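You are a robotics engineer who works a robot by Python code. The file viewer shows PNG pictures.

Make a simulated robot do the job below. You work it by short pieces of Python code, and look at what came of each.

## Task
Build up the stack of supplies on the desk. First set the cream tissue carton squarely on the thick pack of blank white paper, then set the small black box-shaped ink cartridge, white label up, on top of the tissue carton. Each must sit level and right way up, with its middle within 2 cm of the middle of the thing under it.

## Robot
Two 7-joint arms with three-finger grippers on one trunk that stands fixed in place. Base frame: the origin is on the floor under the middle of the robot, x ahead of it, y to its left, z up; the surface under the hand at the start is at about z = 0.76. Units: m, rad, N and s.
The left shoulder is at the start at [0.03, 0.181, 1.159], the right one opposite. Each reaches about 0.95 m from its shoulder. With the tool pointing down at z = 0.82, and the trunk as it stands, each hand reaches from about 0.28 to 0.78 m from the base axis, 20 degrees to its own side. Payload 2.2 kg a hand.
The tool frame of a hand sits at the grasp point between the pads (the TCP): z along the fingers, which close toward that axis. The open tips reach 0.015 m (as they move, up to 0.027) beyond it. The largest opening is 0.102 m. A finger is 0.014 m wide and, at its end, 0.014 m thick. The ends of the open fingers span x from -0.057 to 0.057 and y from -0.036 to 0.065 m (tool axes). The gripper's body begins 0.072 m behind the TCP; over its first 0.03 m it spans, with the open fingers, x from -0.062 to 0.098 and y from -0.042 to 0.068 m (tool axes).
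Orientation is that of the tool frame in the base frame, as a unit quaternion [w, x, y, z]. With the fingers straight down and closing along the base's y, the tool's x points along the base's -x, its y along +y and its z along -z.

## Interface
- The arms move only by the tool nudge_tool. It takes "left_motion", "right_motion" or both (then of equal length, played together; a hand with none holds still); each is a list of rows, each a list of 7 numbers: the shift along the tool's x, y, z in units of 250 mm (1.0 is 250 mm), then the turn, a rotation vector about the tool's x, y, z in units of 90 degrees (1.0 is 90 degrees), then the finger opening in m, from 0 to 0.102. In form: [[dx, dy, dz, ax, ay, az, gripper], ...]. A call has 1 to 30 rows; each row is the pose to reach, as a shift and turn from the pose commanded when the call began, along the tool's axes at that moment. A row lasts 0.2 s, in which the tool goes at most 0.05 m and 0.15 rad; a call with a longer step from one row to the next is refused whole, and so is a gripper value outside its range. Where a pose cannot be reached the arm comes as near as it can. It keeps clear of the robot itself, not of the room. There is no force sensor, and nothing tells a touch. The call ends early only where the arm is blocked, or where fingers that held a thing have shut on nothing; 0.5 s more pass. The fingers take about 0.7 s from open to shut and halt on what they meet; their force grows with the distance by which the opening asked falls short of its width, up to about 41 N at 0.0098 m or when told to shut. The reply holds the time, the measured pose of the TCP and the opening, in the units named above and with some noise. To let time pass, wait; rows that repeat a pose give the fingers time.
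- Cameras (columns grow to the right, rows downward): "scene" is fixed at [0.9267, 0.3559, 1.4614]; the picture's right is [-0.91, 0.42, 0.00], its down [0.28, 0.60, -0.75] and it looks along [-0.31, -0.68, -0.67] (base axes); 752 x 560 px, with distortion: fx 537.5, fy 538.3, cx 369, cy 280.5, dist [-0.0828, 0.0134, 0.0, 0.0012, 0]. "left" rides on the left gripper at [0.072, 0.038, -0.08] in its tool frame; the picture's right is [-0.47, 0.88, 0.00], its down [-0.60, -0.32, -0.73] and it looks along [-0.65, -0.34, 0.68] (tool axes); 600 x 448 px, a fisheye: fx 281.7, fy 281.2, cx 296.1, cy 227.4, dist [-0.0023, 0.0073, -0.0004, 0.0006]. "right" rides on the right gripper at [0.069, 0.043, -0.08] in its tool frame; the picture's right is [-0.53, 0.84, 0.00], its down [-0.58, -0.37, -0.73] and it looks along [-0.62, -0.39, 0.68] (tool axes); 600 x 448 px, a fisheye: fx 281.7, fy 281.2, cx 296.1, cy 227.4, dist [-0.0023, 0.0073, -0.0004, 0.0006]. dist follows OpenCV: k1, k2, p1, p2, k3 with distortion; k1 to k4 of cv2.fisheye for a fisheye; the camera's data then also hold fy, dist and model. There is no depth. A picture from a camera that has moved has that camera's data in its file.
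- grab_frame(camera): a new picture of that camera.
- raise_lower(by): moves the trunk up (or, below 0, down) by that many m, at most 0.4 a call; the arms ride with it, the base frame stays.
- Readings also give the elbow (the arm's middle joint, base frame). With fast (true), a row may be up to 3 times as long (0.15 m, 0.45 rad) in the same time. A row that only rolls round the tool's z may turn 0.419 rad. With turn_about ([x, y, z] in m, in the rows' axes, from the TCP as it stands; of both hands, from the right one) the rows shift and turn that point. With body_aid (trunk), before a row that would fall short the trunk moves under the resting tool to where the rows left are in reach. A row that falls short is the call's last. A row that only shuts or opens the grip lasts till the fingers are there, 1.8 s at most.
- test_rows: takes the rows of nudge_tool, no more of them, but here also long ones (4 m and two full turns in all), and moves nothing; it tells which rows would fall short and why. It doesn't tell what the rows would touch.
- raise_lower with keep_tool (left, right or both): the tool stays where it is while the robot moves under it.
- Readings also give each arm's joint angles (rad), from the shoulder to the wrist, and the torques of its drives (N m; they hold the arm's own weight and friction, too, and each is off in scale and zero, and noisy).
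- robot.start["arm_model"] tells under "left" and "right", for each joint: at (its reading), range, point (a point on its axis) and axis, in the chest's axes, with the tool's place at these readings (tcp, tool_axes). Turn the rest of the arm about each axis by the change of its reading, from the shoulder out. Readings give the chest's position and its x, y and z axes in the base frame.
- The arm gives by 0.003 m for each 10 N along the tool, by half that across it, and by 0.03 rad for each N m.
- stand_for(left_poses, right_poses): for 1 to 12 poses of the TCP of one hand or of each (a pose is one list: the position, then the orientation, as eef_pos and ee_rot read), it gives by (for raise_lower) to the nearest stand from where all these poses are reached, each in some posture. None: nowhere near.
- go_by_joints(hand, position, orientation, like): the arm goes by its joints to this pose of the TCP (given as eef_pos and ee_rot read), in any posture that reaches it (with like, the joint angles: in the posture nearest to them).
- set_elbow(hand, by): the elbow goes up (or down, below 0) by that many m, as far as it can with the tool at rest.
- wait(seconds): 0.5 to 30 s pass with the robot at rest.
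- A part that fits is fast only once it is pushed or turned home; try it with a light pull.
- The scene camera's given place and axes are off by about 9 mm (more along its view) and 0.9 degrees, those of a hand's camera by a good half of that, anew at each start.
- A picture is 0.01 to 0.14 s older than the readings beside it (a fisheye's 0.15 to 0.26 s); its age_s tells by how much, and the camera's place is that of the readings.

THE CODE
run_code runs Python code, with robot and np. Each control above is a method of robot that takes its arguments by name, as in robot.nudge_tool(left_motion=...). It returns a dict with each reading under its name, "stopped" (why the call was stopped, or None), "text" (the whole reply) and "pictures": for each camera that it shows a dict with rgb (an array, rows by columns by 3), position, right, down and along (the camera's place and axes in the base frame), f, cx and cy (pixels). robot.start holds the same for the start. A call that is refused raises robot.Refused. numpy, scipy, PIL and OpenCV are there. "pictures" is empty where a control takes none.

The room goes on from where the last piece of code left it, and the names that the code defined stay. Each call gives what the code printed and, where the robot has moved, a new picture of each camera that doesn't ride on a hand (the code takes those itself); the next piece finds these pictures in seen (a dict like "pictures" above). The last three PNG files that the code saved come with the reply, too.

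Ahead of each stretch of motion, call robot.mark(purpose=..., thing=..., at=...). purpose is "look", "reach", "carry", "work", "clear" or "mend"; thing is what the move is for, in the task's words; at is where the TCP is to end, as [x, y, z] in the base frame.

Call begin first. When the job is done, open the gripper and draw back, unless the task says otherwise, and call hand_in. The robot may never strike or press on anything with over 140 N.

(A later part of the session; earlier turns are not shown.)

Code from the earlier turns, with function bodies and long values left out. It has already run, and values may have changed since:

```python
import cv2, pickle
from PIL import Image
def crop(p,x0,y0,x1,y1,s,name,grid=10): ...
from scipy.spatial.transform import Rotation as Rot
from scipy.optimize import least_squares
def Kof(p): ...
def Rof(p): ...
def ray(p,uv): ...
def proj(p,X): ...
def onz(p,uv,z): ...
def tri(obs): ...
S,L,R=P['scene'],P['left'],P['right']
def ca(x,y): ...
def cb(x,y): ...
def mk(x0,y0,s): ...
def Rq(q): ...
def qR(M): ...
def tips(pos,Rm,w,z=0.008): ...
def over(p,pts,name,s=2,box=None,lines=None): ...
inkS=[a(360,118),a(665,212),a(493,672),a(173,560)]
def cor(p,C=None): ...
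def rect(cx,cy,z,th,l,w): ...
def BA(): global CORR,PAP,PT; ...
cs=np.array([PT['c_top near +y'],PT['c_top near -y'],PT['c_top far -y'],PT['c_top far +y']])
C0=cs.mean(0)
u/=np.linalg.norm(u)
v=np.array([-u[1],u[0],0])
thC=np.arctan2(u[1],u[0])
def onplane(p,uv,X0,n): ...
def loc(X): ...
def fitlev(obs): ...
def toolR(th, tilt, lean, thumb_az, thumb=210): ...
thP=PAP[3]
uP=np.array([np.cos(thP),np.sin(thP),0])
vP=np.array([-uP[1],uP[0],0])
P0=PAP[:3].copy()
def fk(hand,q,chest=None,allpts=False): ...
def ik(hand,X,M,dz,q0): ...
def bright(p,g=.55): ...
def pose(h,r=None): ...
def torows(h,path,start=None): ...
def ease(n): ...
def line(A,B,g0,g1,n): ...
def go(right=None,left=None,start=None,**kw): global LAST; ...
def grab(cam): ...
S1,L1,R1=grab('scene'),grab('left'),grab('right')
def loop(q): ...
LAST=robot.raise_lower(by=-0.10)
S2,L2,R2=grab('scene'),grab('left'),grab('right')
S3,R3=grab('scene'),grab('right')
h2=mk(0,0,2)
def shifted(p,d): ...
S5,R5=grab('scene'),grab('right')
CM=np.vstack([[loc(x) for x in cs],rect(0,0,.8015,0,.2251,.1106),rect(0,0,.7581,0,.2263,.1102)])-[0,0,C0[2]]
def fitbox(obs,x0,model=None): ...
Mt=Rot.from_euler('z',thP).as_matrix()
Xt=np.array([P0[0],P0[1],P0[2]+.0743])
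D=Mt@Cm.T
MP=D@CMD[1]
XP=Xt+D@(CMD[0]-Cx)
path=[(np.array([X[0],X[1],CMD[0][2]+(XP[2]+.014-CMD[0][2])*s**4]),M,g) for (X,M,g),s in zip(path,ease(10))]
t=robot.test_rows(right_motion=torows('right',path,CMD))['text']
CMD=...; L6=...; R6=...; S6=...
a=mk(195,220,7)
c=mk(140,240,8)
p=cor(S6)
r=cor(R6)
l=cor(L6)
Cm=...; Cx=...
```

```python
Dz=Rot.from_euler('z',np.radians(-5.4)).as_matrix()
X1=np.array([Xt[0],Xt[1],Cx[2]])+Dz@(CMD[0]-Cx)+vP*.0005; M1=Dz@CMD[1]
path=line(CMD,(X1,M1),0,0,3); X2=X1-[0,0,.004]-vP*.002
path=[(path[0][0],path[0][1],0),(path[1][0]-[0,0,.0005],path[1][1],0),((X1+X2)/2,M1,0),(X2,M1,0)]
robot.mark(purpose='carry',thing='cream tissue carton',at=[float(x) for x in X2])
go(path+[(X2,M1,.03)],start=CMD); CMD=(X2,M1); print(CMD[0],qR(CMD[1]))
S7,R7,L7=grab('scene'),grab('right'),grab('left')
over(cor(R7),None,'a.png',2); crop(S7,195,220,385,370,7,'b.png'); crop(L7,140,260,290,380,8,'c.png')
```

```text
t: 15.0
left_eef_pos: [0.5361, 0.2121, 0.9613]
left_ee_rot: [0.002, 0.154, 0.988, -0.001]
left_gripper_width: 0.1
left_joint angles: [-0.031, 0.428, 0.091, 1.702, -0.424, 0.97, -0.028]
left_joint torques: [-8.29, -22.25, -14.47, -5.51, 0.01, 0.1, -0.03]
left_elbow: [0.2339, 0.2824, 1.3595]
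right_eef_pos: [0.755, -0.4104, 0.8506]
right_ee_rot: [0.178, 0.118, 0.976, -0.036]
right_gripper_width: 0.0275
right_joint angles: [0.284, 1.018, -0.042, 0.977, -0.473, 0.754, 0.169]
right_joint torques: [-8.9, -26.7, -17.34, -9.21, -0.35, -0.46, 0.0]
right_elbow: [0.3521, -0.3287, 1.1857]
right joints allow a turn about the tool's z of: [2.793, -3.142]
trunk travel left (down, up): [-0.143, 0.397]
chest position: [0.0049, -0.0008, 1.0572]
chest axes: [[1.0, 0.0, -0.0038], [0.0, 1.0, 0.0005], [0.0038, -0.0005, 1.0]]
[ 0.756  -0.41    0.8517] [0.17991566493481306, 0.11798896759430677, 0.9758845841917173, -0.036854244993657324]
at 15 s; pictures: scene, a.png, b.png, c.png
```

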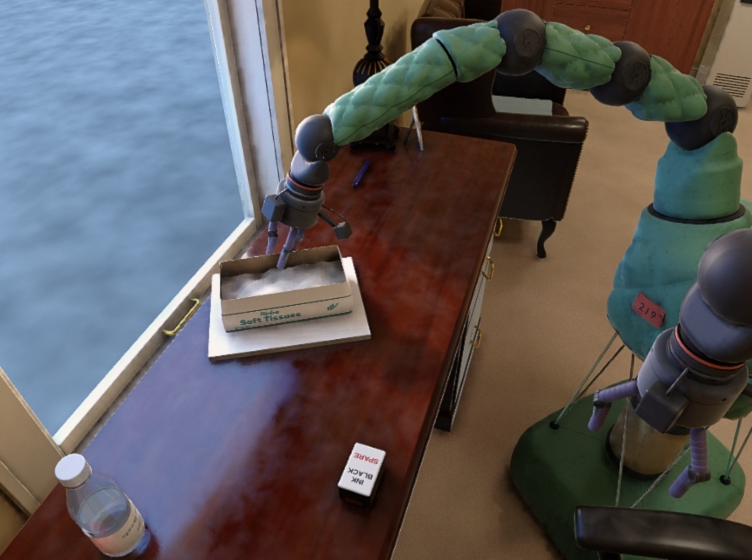

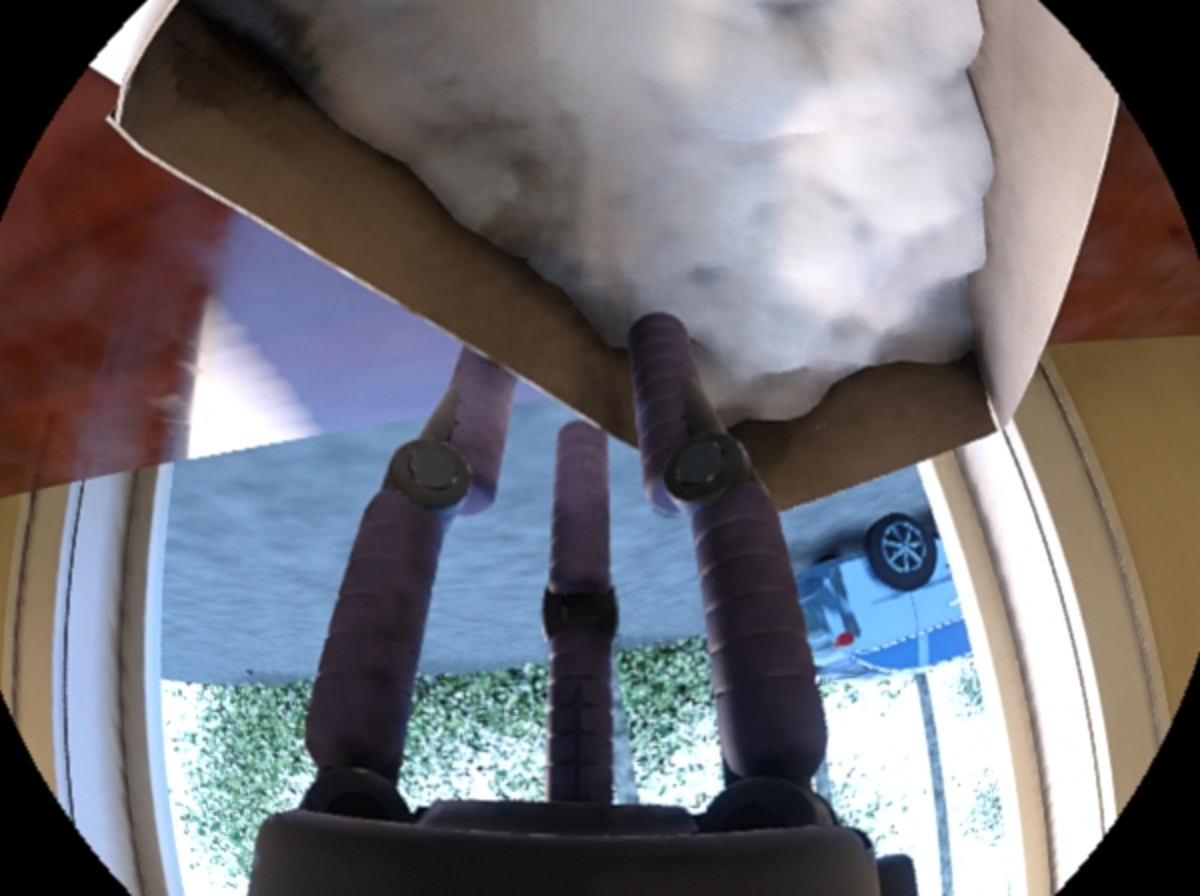

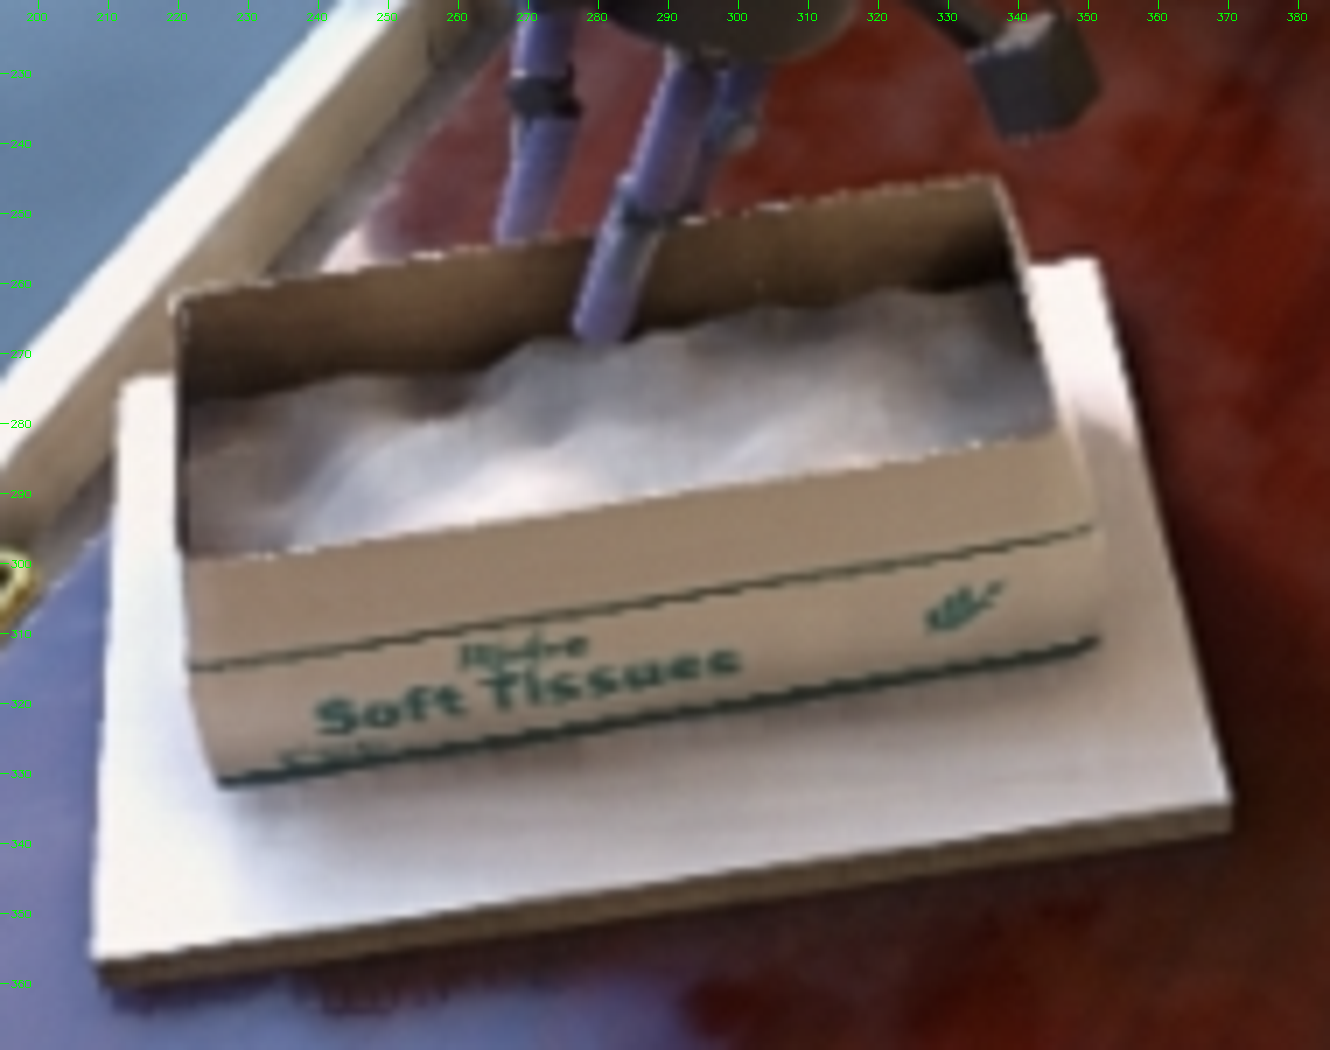

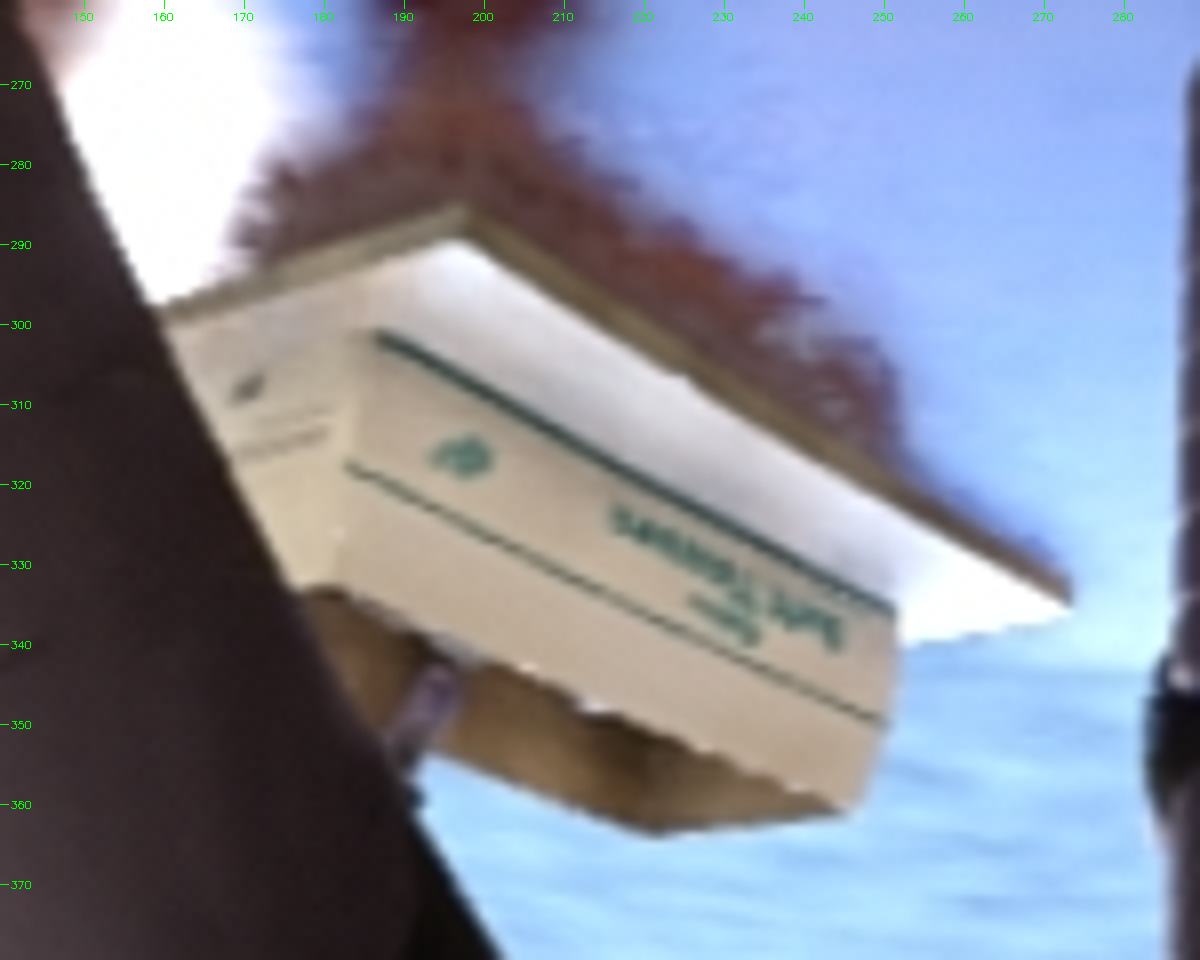

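```python
a=mk(195,220,7); c=mk(140,260,8); p=cor(S7); r=cor(R7); l=cor(L7)
Cx,Cm=fitbox([(p,a(1068,430),0),(p,a(998,175),1),(p,a(172,297),2),(p,a(183,563),3),(p,a(1094,526),4),(p,a(186,668),7),(p,a(1100,648),8),(p,a(218,790),11),(r,h2(107,119),1),(r,h2(1003,430),3),(l,c(343,463),4),(l,c(887,724),7),(l,c(372,325),8),(l,c(897,606),11),(l,c(655,838),2),(l,c(857,812),3)],[.777,-.355,.85,thP,0,0])
print(Xt,np.degrees(thP),(Cx-Xt)@uP,(Cx-Xt)@vP)
def reg(p,obs):
    p=cor(p); s=least_squares(lambda d:np.concatenate([proj(shifted(p,d),X)[0]-uv for uv,X in obs]+[d/.003]),np.zeros(3)); print(s.x); return shifted(p,s.x)
V=[reg(R1,[(h2(679,243),cs[2]),(h2(858,185),cs[3])]),reg(R2,[(h2(297,30),cs[1]),(h2(922,347),cs[3])]),reg(R3,[(h2(186,93),cs[1]),(h2(985,438),cs[3])])]
uu,vv=np.meshgrid(np.arange(-.11,.11,.0005),np.arange(.055,-.055,-.0005))
def ortho(p,z):
    X=C0+uu.reshape(-1,1)*u+vv.reshape(-1,1)*v; X[:,2]=z; q=proj(p,X).astype(np.float32)
    return cv2.remap(p['rgb'],q[:,0].reshape(uu.shape),q[:,1].reshape(uu.shape),cv2.INTER_LINEAR)
rows=[]
for z in [.79,.795,.80,.805,.81]:
    ims=[]
    for p in V:
        im=ortho(p,z).copy()
        for x in range(20,440,40):
            for y in range(30,220,40): cv2.circle(im,(x,y),1,(255,0,0),-1)
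        ims.append(im)
    rows.append(np.hstack(ims))
Image.fromarray(np.vstack(rows)).save('a.png')
```

```text
[ 0.7757 -0.3563  0.8446] [-13.0788  -0.0724  -1.1245] [-0.001  -0.0003 -0.0015] [-1.4 -0.1 -1.4  0.3  0.6  0.5  1.9 -0.1 -0.3  1.2  0.1  1.4  0.1  0.2
 -0.   0.3 -0.1  0.2  0.1 -0.9 -0.   1.   0.1  1.1 -0.2  0.  -0.3  0.7
 -2.8  1.1 -0.2  0.9 -0.5 -0.1 -0.7]
[ 0.7774 -0.3553  0.8451] -15.106032563881447 -0.0013743828210945326 -0.0014651931622531285
[-0.0019  0.0008 -0.0019]
[-0.0002  0.0003 -0.001 ]
[-0.0003  0.0033  0.0035]
at 15 s; pictures: a.png
```

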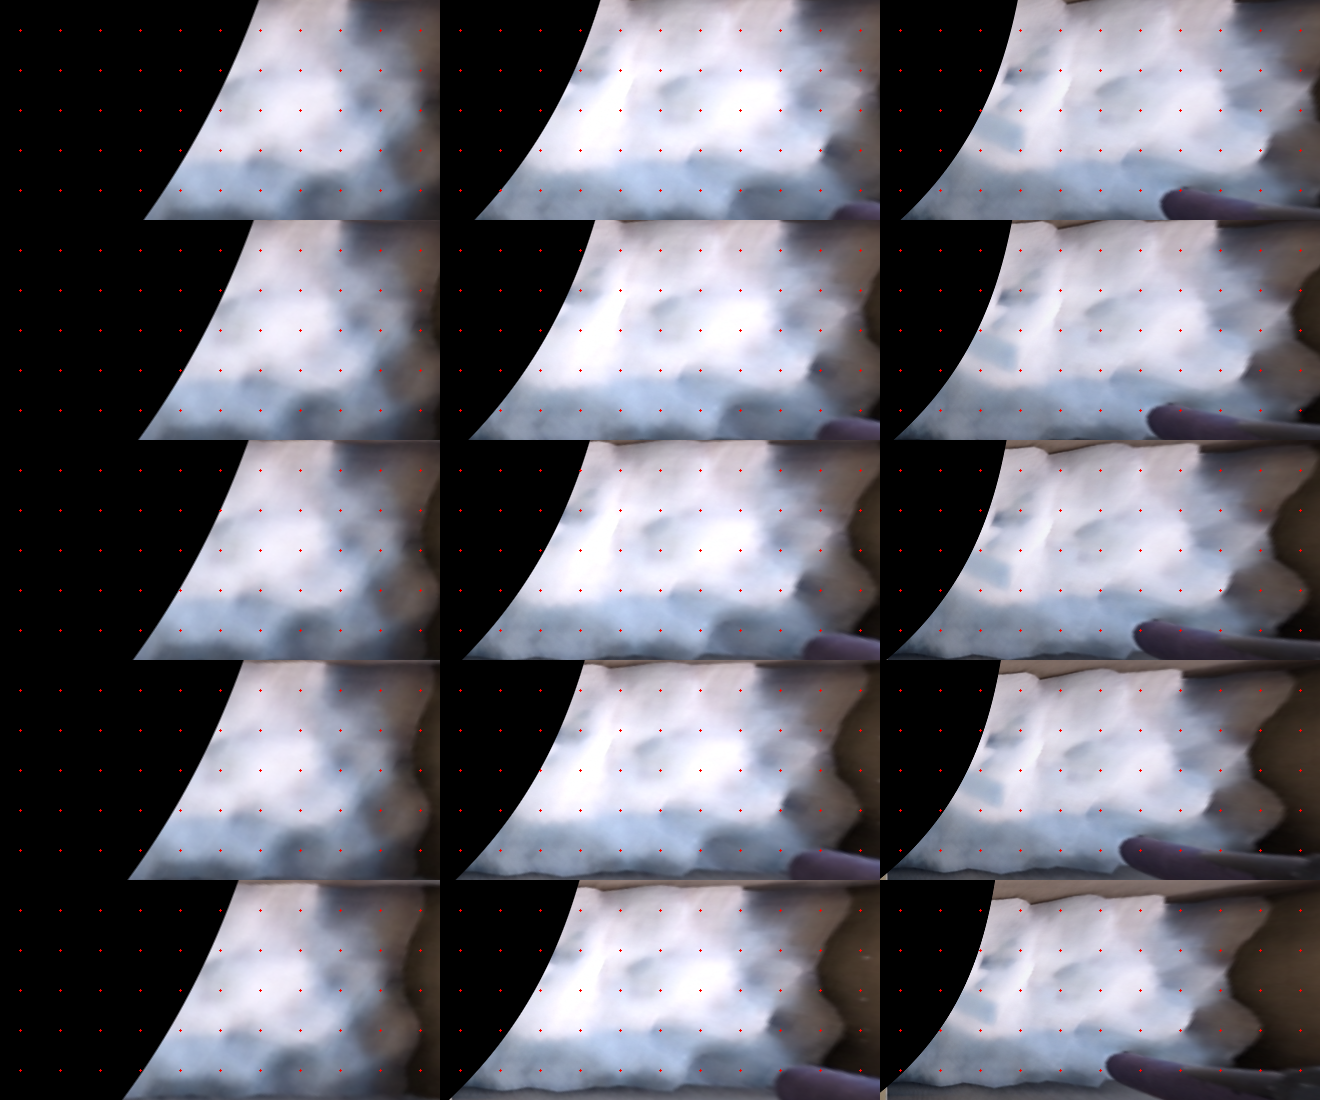

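```python
from scipy.interpolate import CubicSpline, PchipInterpolator
CXf,CMf=Cx.copy(),Cm.copy()
iq=np.array([onz(cor(S),q,.798) for q in inkS]); print(iq,iq.mean(0),np.linalg.norm(iq-np.roll(iq,1,0),axis=1))
I0=iq.mean(0); e=iq[2]+iq[3]-iq[0]-iq[1]; e/=np.linalg.norm(e); thI=np.arctan2(e[1],e[0]); print(np.degrees(thI))
TI=29
MI=toolR(thI,TI,0,0,90); GI=I0+e*.004; GI[2]=.800
preI=GI+[0,0,.062]-e*.022
X0=CMD[0]
A=X0+[0,0,.052]-uP*.014+vP*.008
path=[(X0+[0,0,.013]-uP*.004,CMD[1],.03),(X0+[0,0,.036]-uP*.011,CMD[1],.03),(A,CMD[1],.03)]
n=12
for (X,M,g),s in zip(line((A,CMD[1]),(preI,MI),.03,.086,n),ease(n)):
    X=X.copy(); X[2]+=.03*np.sin(np.pi*s); path.append((X,M,g))
q=np.array(LAST['right_joint angles'])
for X,M,g in path+[(GI,MI,.086)]:
    q,er=ik('right',X,M,-.1,q); print(X,round(tips(X,M,g,.027)[:,2].min(),3),q,round(er,4))
print(robot.test_rows(right_motion=torows('right',path+[(GI,MI,.086)],CMD))['text'])
```

```text
[[ 0.7867 -0.0186  0.798 ]
 [ 0.755   0.0131  0.798 ]
 [ 0.8049  0.063   0.798 ]
 [ 0.8361  0.0309  0.798 ]] [0.7957 0.0221 0.798 ] [0.0698 0.0448 0.0705 0.0448]
45.039355602711716
[ 0.7521 -0.409   0.8647] 0.833 [ 0.28    1.0098 -0.0441  0.9808 -0.4726  0.7656  0.1707] 0.0
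[ 0.7454 -0.4072  0.8877] 0.856 [ 0.2689  0.9557 -0.0437  1.0247 -0.4735  0.779   0.1775] 0.0
[ 0.7446 -0.3987  0.9037] 0.872 [ 0.2495  0.9307 -0.046   1.0411 -0.4777  0.7971  0.1933] 0.0
[ 0.7465 -0.3782  0.9063] 0.874 [ 0.2253  0.9285 -0.0433  1.0466 -0.4597  0.8083  0.2341] 0.0
[ 0.7491 -0.351   0.9096] 0.876 [ 0.1936  0.928  -0.0401  1.0515 -0.4344  0.8216  0.2874] 0.0
[ 0.7522 -0.3178  0.9129] 0.879 [ 0.1556  0.931  -0.0367  1.0538 -0.402   0.8345  0.3515] 0.0
[ 0.7558 -0.2797  0.9153] 0.88 [ 0.1133  0.9394 -0.0329  1.0522 -0.3634  0.8437  0.424 ] 0.0
[ 0.7597 -0.2381  0.9156] 0.879 [ 0.0691  0.9549 -0.0282  1.0459 -0.3202  0.8456  0.5018] 0.0
[ 0.7638 -0.1947  0.9128] 0.876 [ 0.0253  0.9784 -0.0226  1.0345 -0.2743  0.8379  0.581 ] 0.0
[ 0.7678 -0.1513  0.9068] 0.869 [-0.0161  1.0096 -0.0163  1.0179 -0.2275  0.8206  0.6575] 0.0
[ 0.7718 -0.1097  0.898 ] 0.861 [-0.0537  1.0473 -0.0101  0.9959 -0.1817  0.7962  0.7273] 0.0
[ 0.7753 -0.0715  0.8878] 0.851 [-0.0866  1.0892 -0.0051  0.9694 -0.1387  0.7691  0.7878] 0.0
[ 0.7785 -0.0383  0.8776] 0.841 [-0.1145  1.1319 -0.0021  0.9402 -0.1002  0.7435  0.8377] 0.0
[ 0.781  -0.0111  0.8688] 0.833 [-0.1369  1.1713 -0.0012  0.9112 -0.0682  0.7225  0.8768] 0.0
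[0.783  0.0093 0.862 ] 0.826 [-0.1536  1.2039 -0.0017  0.8859 -0.0439  0.7073  0.9054] 0.0
[0.7985 0.0249 0.8   ] 0.764 [-0.1409  1.4042 -0.0366  0.7083 -0.0367  0.7191  0.8878] 0.0
every row is in reach
at 15 s; pictures: scene
```

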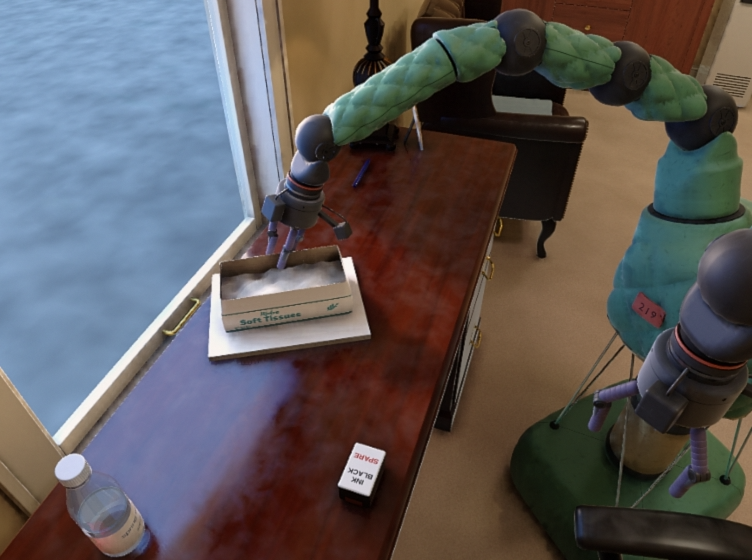

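```python
robot.mark(purpose='reach',thing='black ink cartridge',at=[float(x) for x in GI])
go(path,start=CMD); CMD=path[-1][:2]; print(CMD[0],qR(CMD[1]))
S8,R8,L8=grab('scene'),grab('right'),grab('left')
LI=loop(iq)+loop(iq-[0,0,.039]); T=tips(*CMD,LAST['right_gripper_width'],.018)
over(cor(R8),T,'a.png',2,lines=LI); over(cor(S8),T,'b.png',6,(280,360,460,530),lines=LI); over(cor(L8),T,'c.png',8,(260,250,400,380),lines=LI)
```

```text
t: 19.7
left_eef_pos: [0.5361, 0.2113, 0.9606]
left_ee_rot: [0.002, 0.154, 0.988, -0.002]
left_gripper_width: 0.1
left_joint angles: [-0.031, 0.428, 0.091, 1.703, -0.424, 0.97, -0.028]
left_joint torques: [-8.52, -22.19, -14.59, -5.56, -0.02, 0.1, -0.05]
left_elbow: [0.2339, 0.2824, 1.3595]
right_eef_pos: [0.7843, 0.0064, 0.8609]
right_ee_rot: [0.096, 0.372, 0.893, 0.232]
right_gripper_width: 0.0846
right_joint angles: [-0.155, 1.155, 0.054, 0.88, -0.047, 0.698, 0.909]
right_joint torques: [-8.57, -27.13, -16.1, -9.59, 0.15, -0.74, -0.03]
right_elbow: [0.3853, -0.1681, 1.1755]
right joints allow a turn about the tool's z of: [2.094, -3.84]
trunk travel left (down, up): [-0.143, 0.397]
chest position: [0.0055, 0.0, 1.0591]
chest axes: [[1.0, 0.0, -0.004], [0.0, 1.0, -0.0006], [0.004, 0.0006, 1.0]]
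[0.783  0.0093 0.862 ] [0.09573682826638744, 0.3701868475217124, 0.8945789800188882, 0.23135385482804124]
at 20 s; pictures: scene, a.png, b.png, c.png
```

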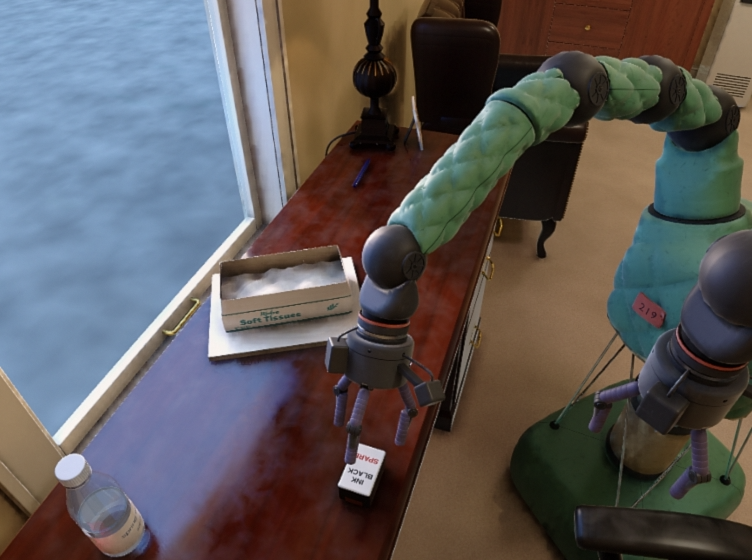

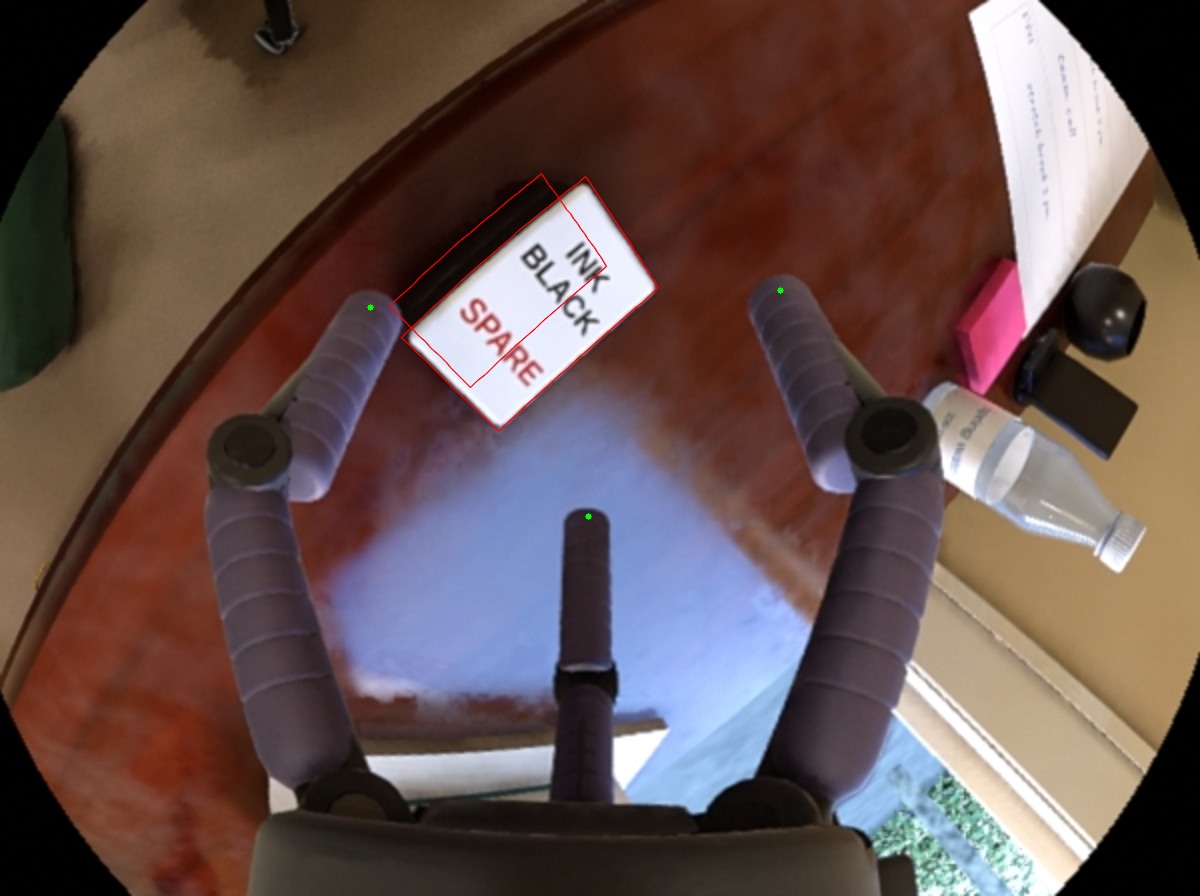

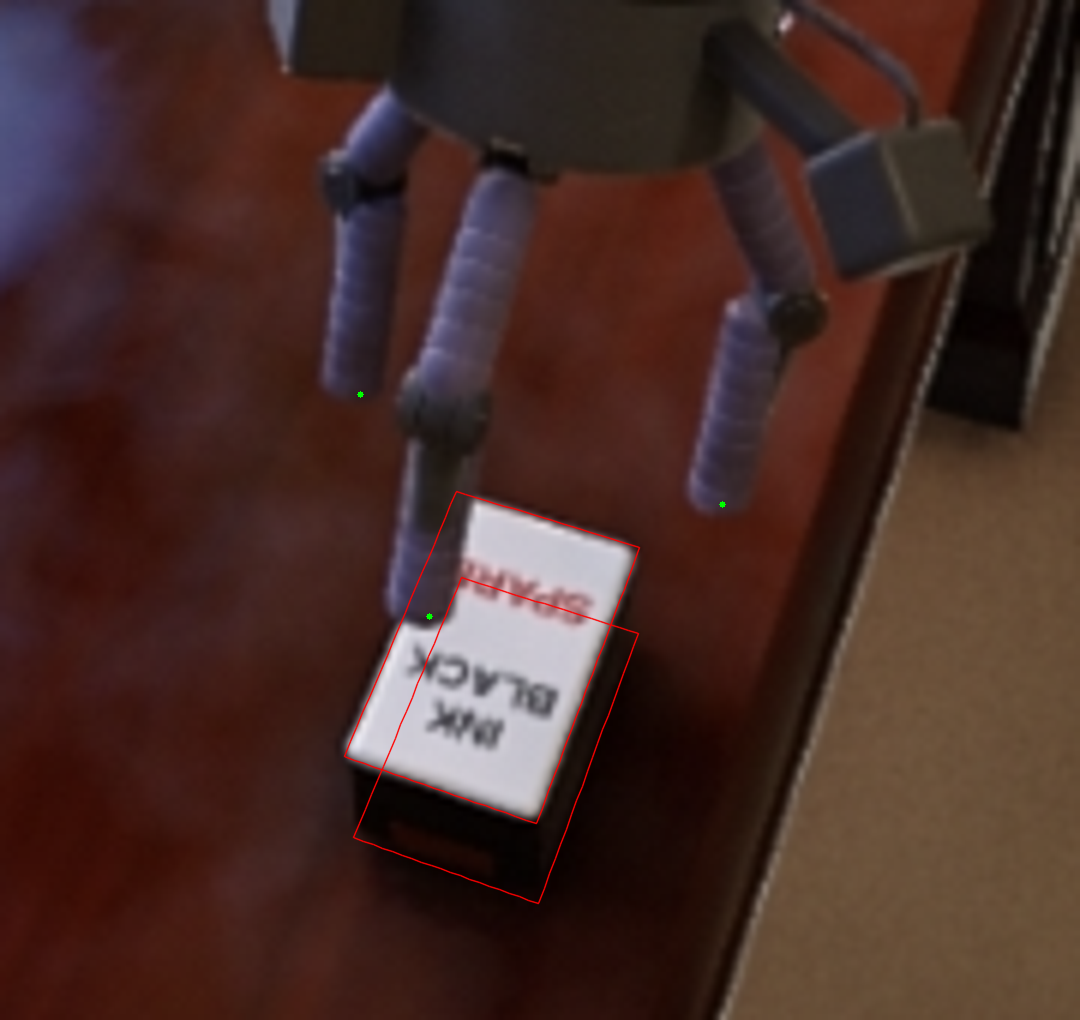

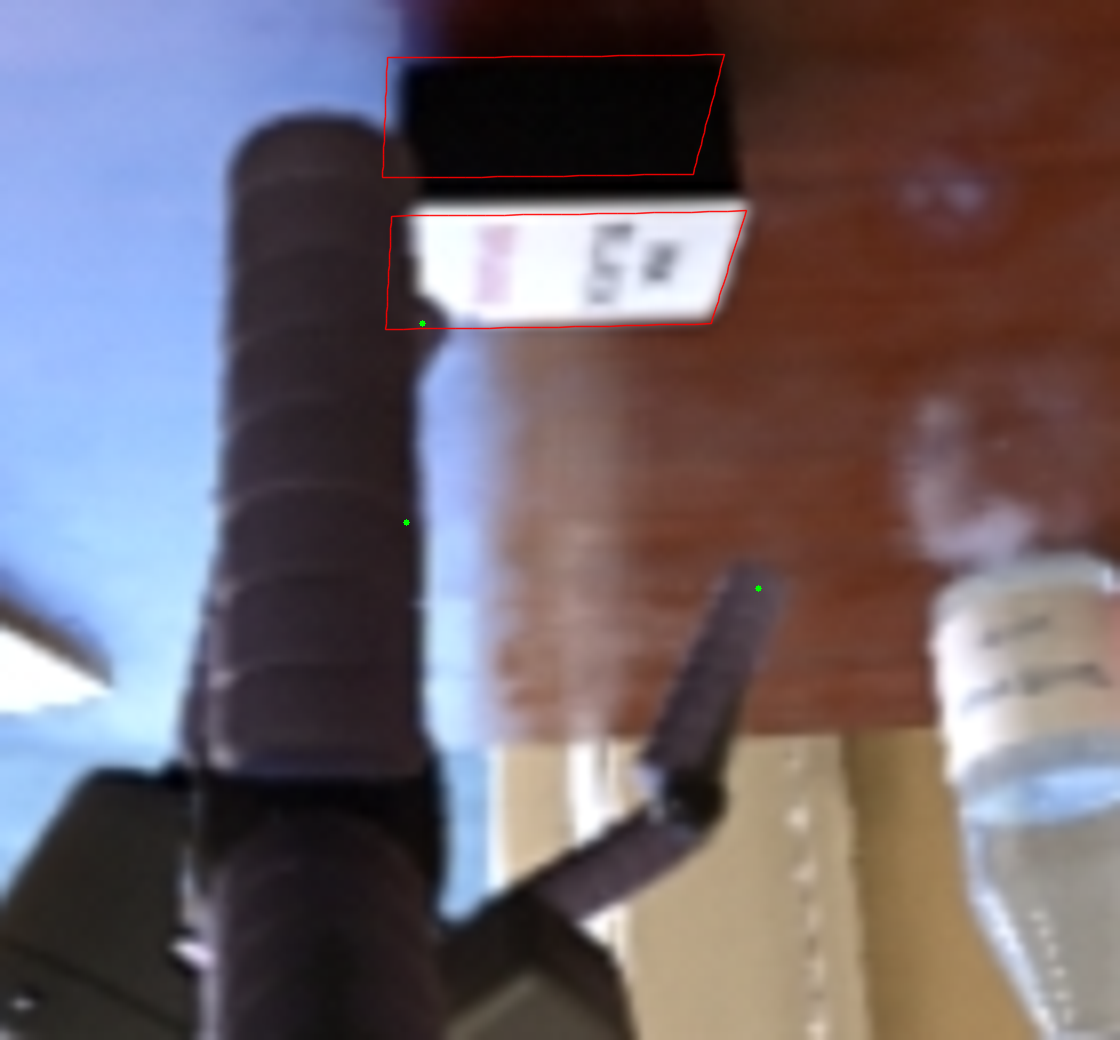

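```python
GI2=GI+[-.001,.0015,.0015]
robot.mark(purpose='reach',thing='black ink cartridge',at=[float(x) for x in GI2])
path=line(CMD,(GI2,MI),.085,.074,5)+[(GI2,MI,.047)]
go(path,start=CMD); CMD=path[-1][:2]; print(CMD[0],qR(CMD[1]))
S9,R9,L9=grab('scene'),grab('right'),grab('left')
over(cor(R9),None,'a.png',2,lines=LI); over(cor(S9),None,'b.png',6,(280,380,460,550),lines=LI); over(bright(cor(L9)),None,'c.png',8,(260,230,400,340),lines=LI)
```

```text
t: 22.0
left_eef_pos: [0.536, 0.2114, 0.9606]
left_ee_rot: [0.002, 0.154, 0.988, -0.002]
left_gripper_width: 0.1
left_joint angles: [-0.031, 0.428, 0.091, 1.703, -0.424, 0.97, -0.028]
left_joint torques: [-8.68, -21.9, -14.1, -5.77, -0.01, 0.02, 0.0]
left_elbow: [0.2339, 0.2824, 1.3595]
right_eef_pos: [0.7985, 0.0249, 0.8015]
right_ee_rot: [0.097, 0.371, 0.895, 0.229]
right_gripper_width: 0.05
right_joint angles: [-0.148, 1.347, 0.024, 0.71, -0.051, 0.707, 0.902]
right_joint torques: [-9.69, -27.34, -17.04, -10.03, 0.17, -0.59, 0.01]
right_elbow: [0.3983, -0.143, 1.1184]
right joints allow a turn about the tool's z of: [2.094, -3.84]
trunk travel left (down, up): [-0.143, 0.397]
chest position: [0.0055, 0.0001, 1.0591]
chest axes: [[1.0, 0.0, -0.0041], [0.0, 1.0, -0.0007], [0.0041, 0.0007, 1.0]]
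[0.7975 0.0264 0.8015] [0.09573682826638745, 0.37018684752171227, 0.8945789800188882, 0.23135385482804116]
at 22 s; pictures: scene, a.png, b.png, c.png
```

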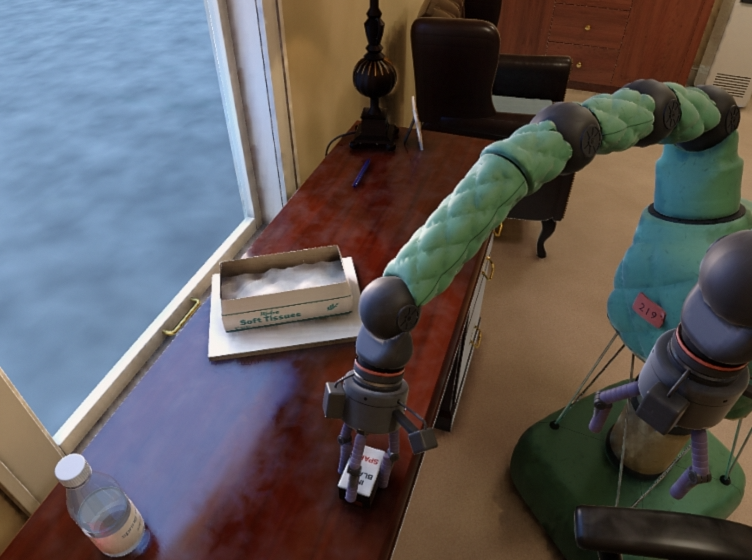

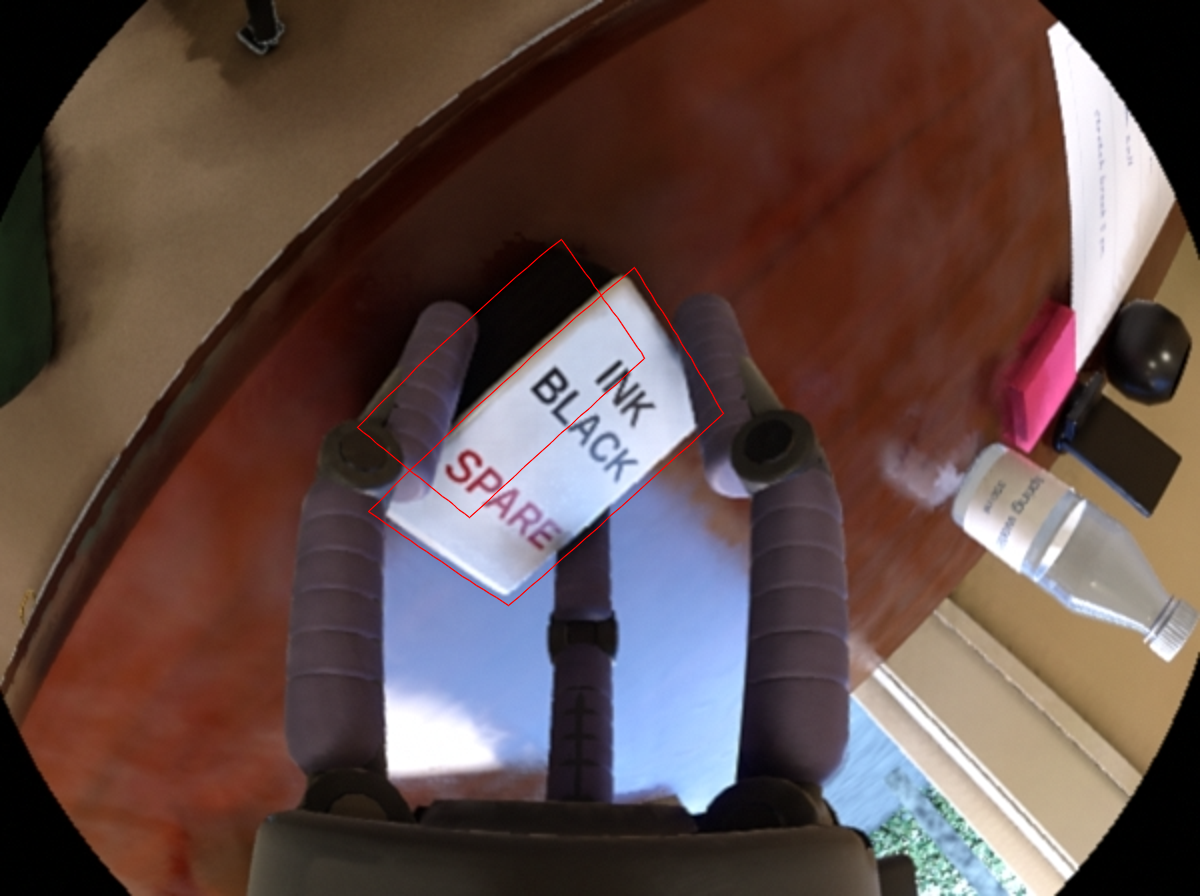

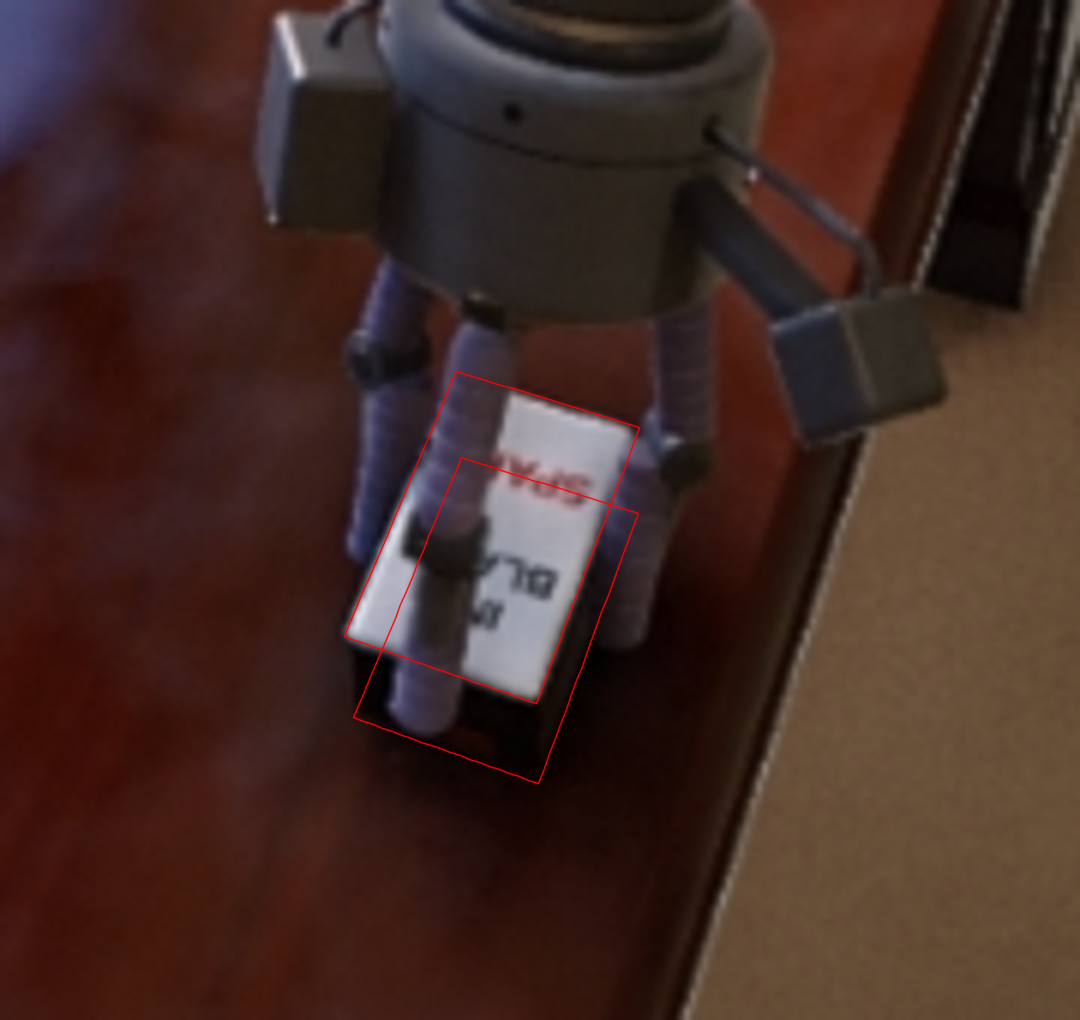

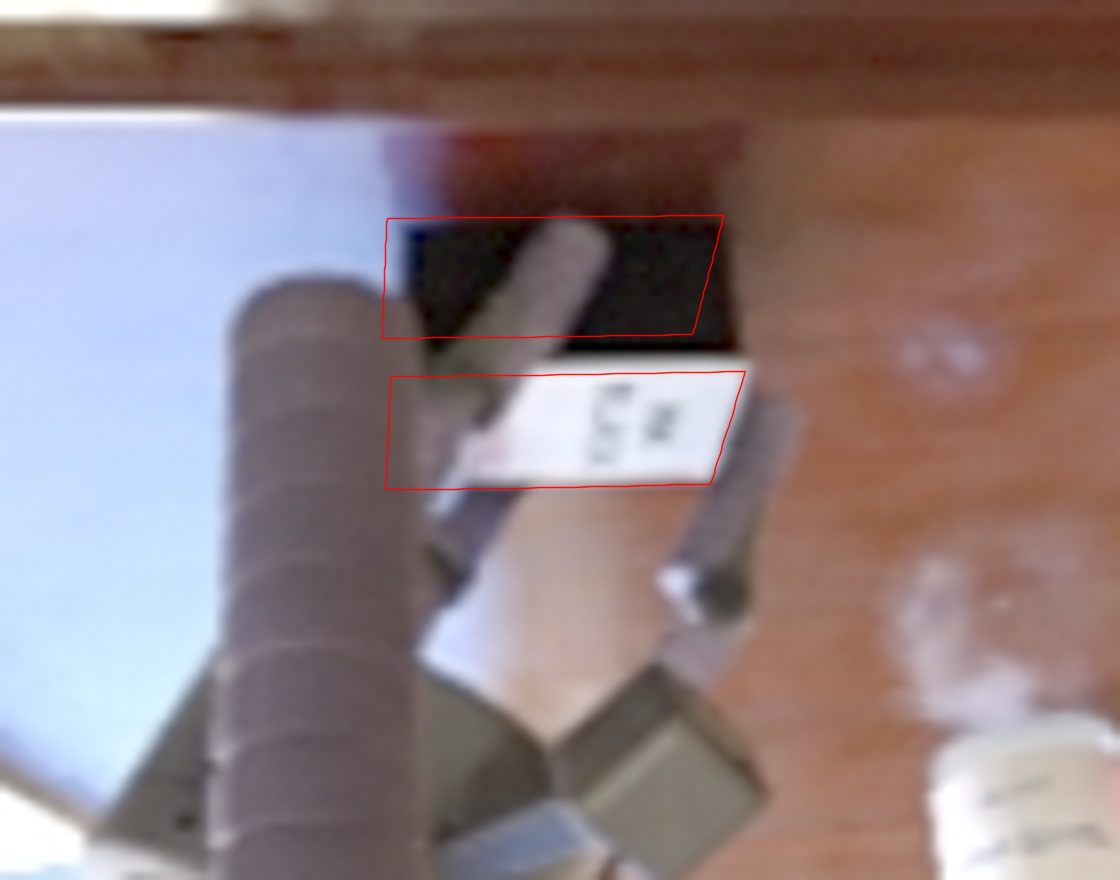

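```python
thF=np.radians(-13.1); uF=np.array([np.cos(thF),np.sin(thF),0]); vF=np.array([-uF[1],uF[0],0])
MF=toolR(thF,TI,0,0,90); XF=CXf+uF*.0045; XF[2]=.897
path=[(GI2+[0,0,.006],MI,.044),(GI2+[-.002,-.002,.022],MI,.044)]
A=path[-1][0]; n=13
zs=PchipInterpolator([0,.06,.2,.5,.75,.9,1],[A[2],.847,.882,.917,.922,.915,XF[2]])
for (X,M,g),s in zip(line((A,MI),(XF,MF),.044,.044,n),ease(n)):
    X=X.copy(); X[2]=zs(s); path.append((X,M,g))
print(np.array([p[0] for p in path]))
t=robot.test_rows(right_motion=torows('right',path+[(XF-[0,0,.05],MF,.044)],CMD))['text']; print(t)
if t.startswith('every'):
    robot.mark(purpose='carry',thing='black ink cartridge',at=[float(XF[0]),float(XF[1]),.856])
    go(path,start=CMD); CMD=path[-1][:2]; print(CMD[0],qR(CMD[1]))
    S10,R10,L10=grab('scene'),grab('right'),grab('left')
    LC=loop(CM[:4]@CMf.T+CXf)
    over(cor(R10),None,'a.png',2,lines=LC); crop(S10,195,200,385,350,7,'b.png'); crop(L10,140,280,290,400,8,'c.png')
```

```text
[[ 0.7975  0.0264  0.8075]
 [ 0.7955  0.0244  0.8235]
 [ 0.7948  0.007   0.8422]
 [ 0.7939 -0.0159  0.8606]
 [ 0.7928 -0.0436  0.878 ]
 [ 0.7915 -0.0755  0.892 ]
 [ 0.7901 -0.1106  0.9049]
 [ 0.7886 -0.1476  0.9144]
 [ 0.787  -0.1853  0.9186]
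 [ 0.7856 -0.2223  0.921 ]
 [ 0.7841 -0.2574  0.922 ]
 [ 0.7828 -0.2893  0.9201]
 [ 0.7817 -0.3171  0.9154]
 [ 0.7808 -0.3399  0.9071]
 [ 0.7801 -0.3574  0.897 ]]
every row is in reach
t: 25.7
left_eef_pos: [0.5366, 0.2121, 0.9606]
left_ee_rot: [0.002, 0.154, 0.988, -0.001]
left_gripper_width: 0.1
left_joint angles: [-0.031, 0.428, 0.089, 1.702, -0.424, 0.972, -0.028]
left_joint torques: [-9.06, -21.86, -14.28, -5.49, 0.05, 0.02, -0.1]
left_elbow: [0.2324, 0.2853, 1.356]
right_eef_pos: [0.7798, -0.3608, 0.8963]
right_ee_rot: [0.196, 0.757, 0.604, 0.152]
right_gripper_width: 0.05
right_joint angles: [0.202, 0.932, -0.031, 1.087, -0.545, 0.62, 1.868]
right_joint torques: [-8.3, -25.53, -16.84, -9.94, -0.43, -0.62, 0.03]
right_elbow: [0.3448, -0.3097, 1.2243]
right joints allow a turn about the tool's z of: [1.047, -4.887]
trunk travel left (down, up): [-0.143, 0.397]
chest position: [0.0035, -0.0008, 1.0573]
chest axes: [[1.0, 0.0, -0.0039], [0.0, 1.0, 0.0003], [0.0039, -0.0003, 1.0]]
[ 0.7801 -0.3574  0.897 ] [0.19608537691798691, 0.7582058946469348, 0.6020246464160244, 0.15569415977882128]
at 26 s; pictures: scene, a.png, b.png, c.png
```

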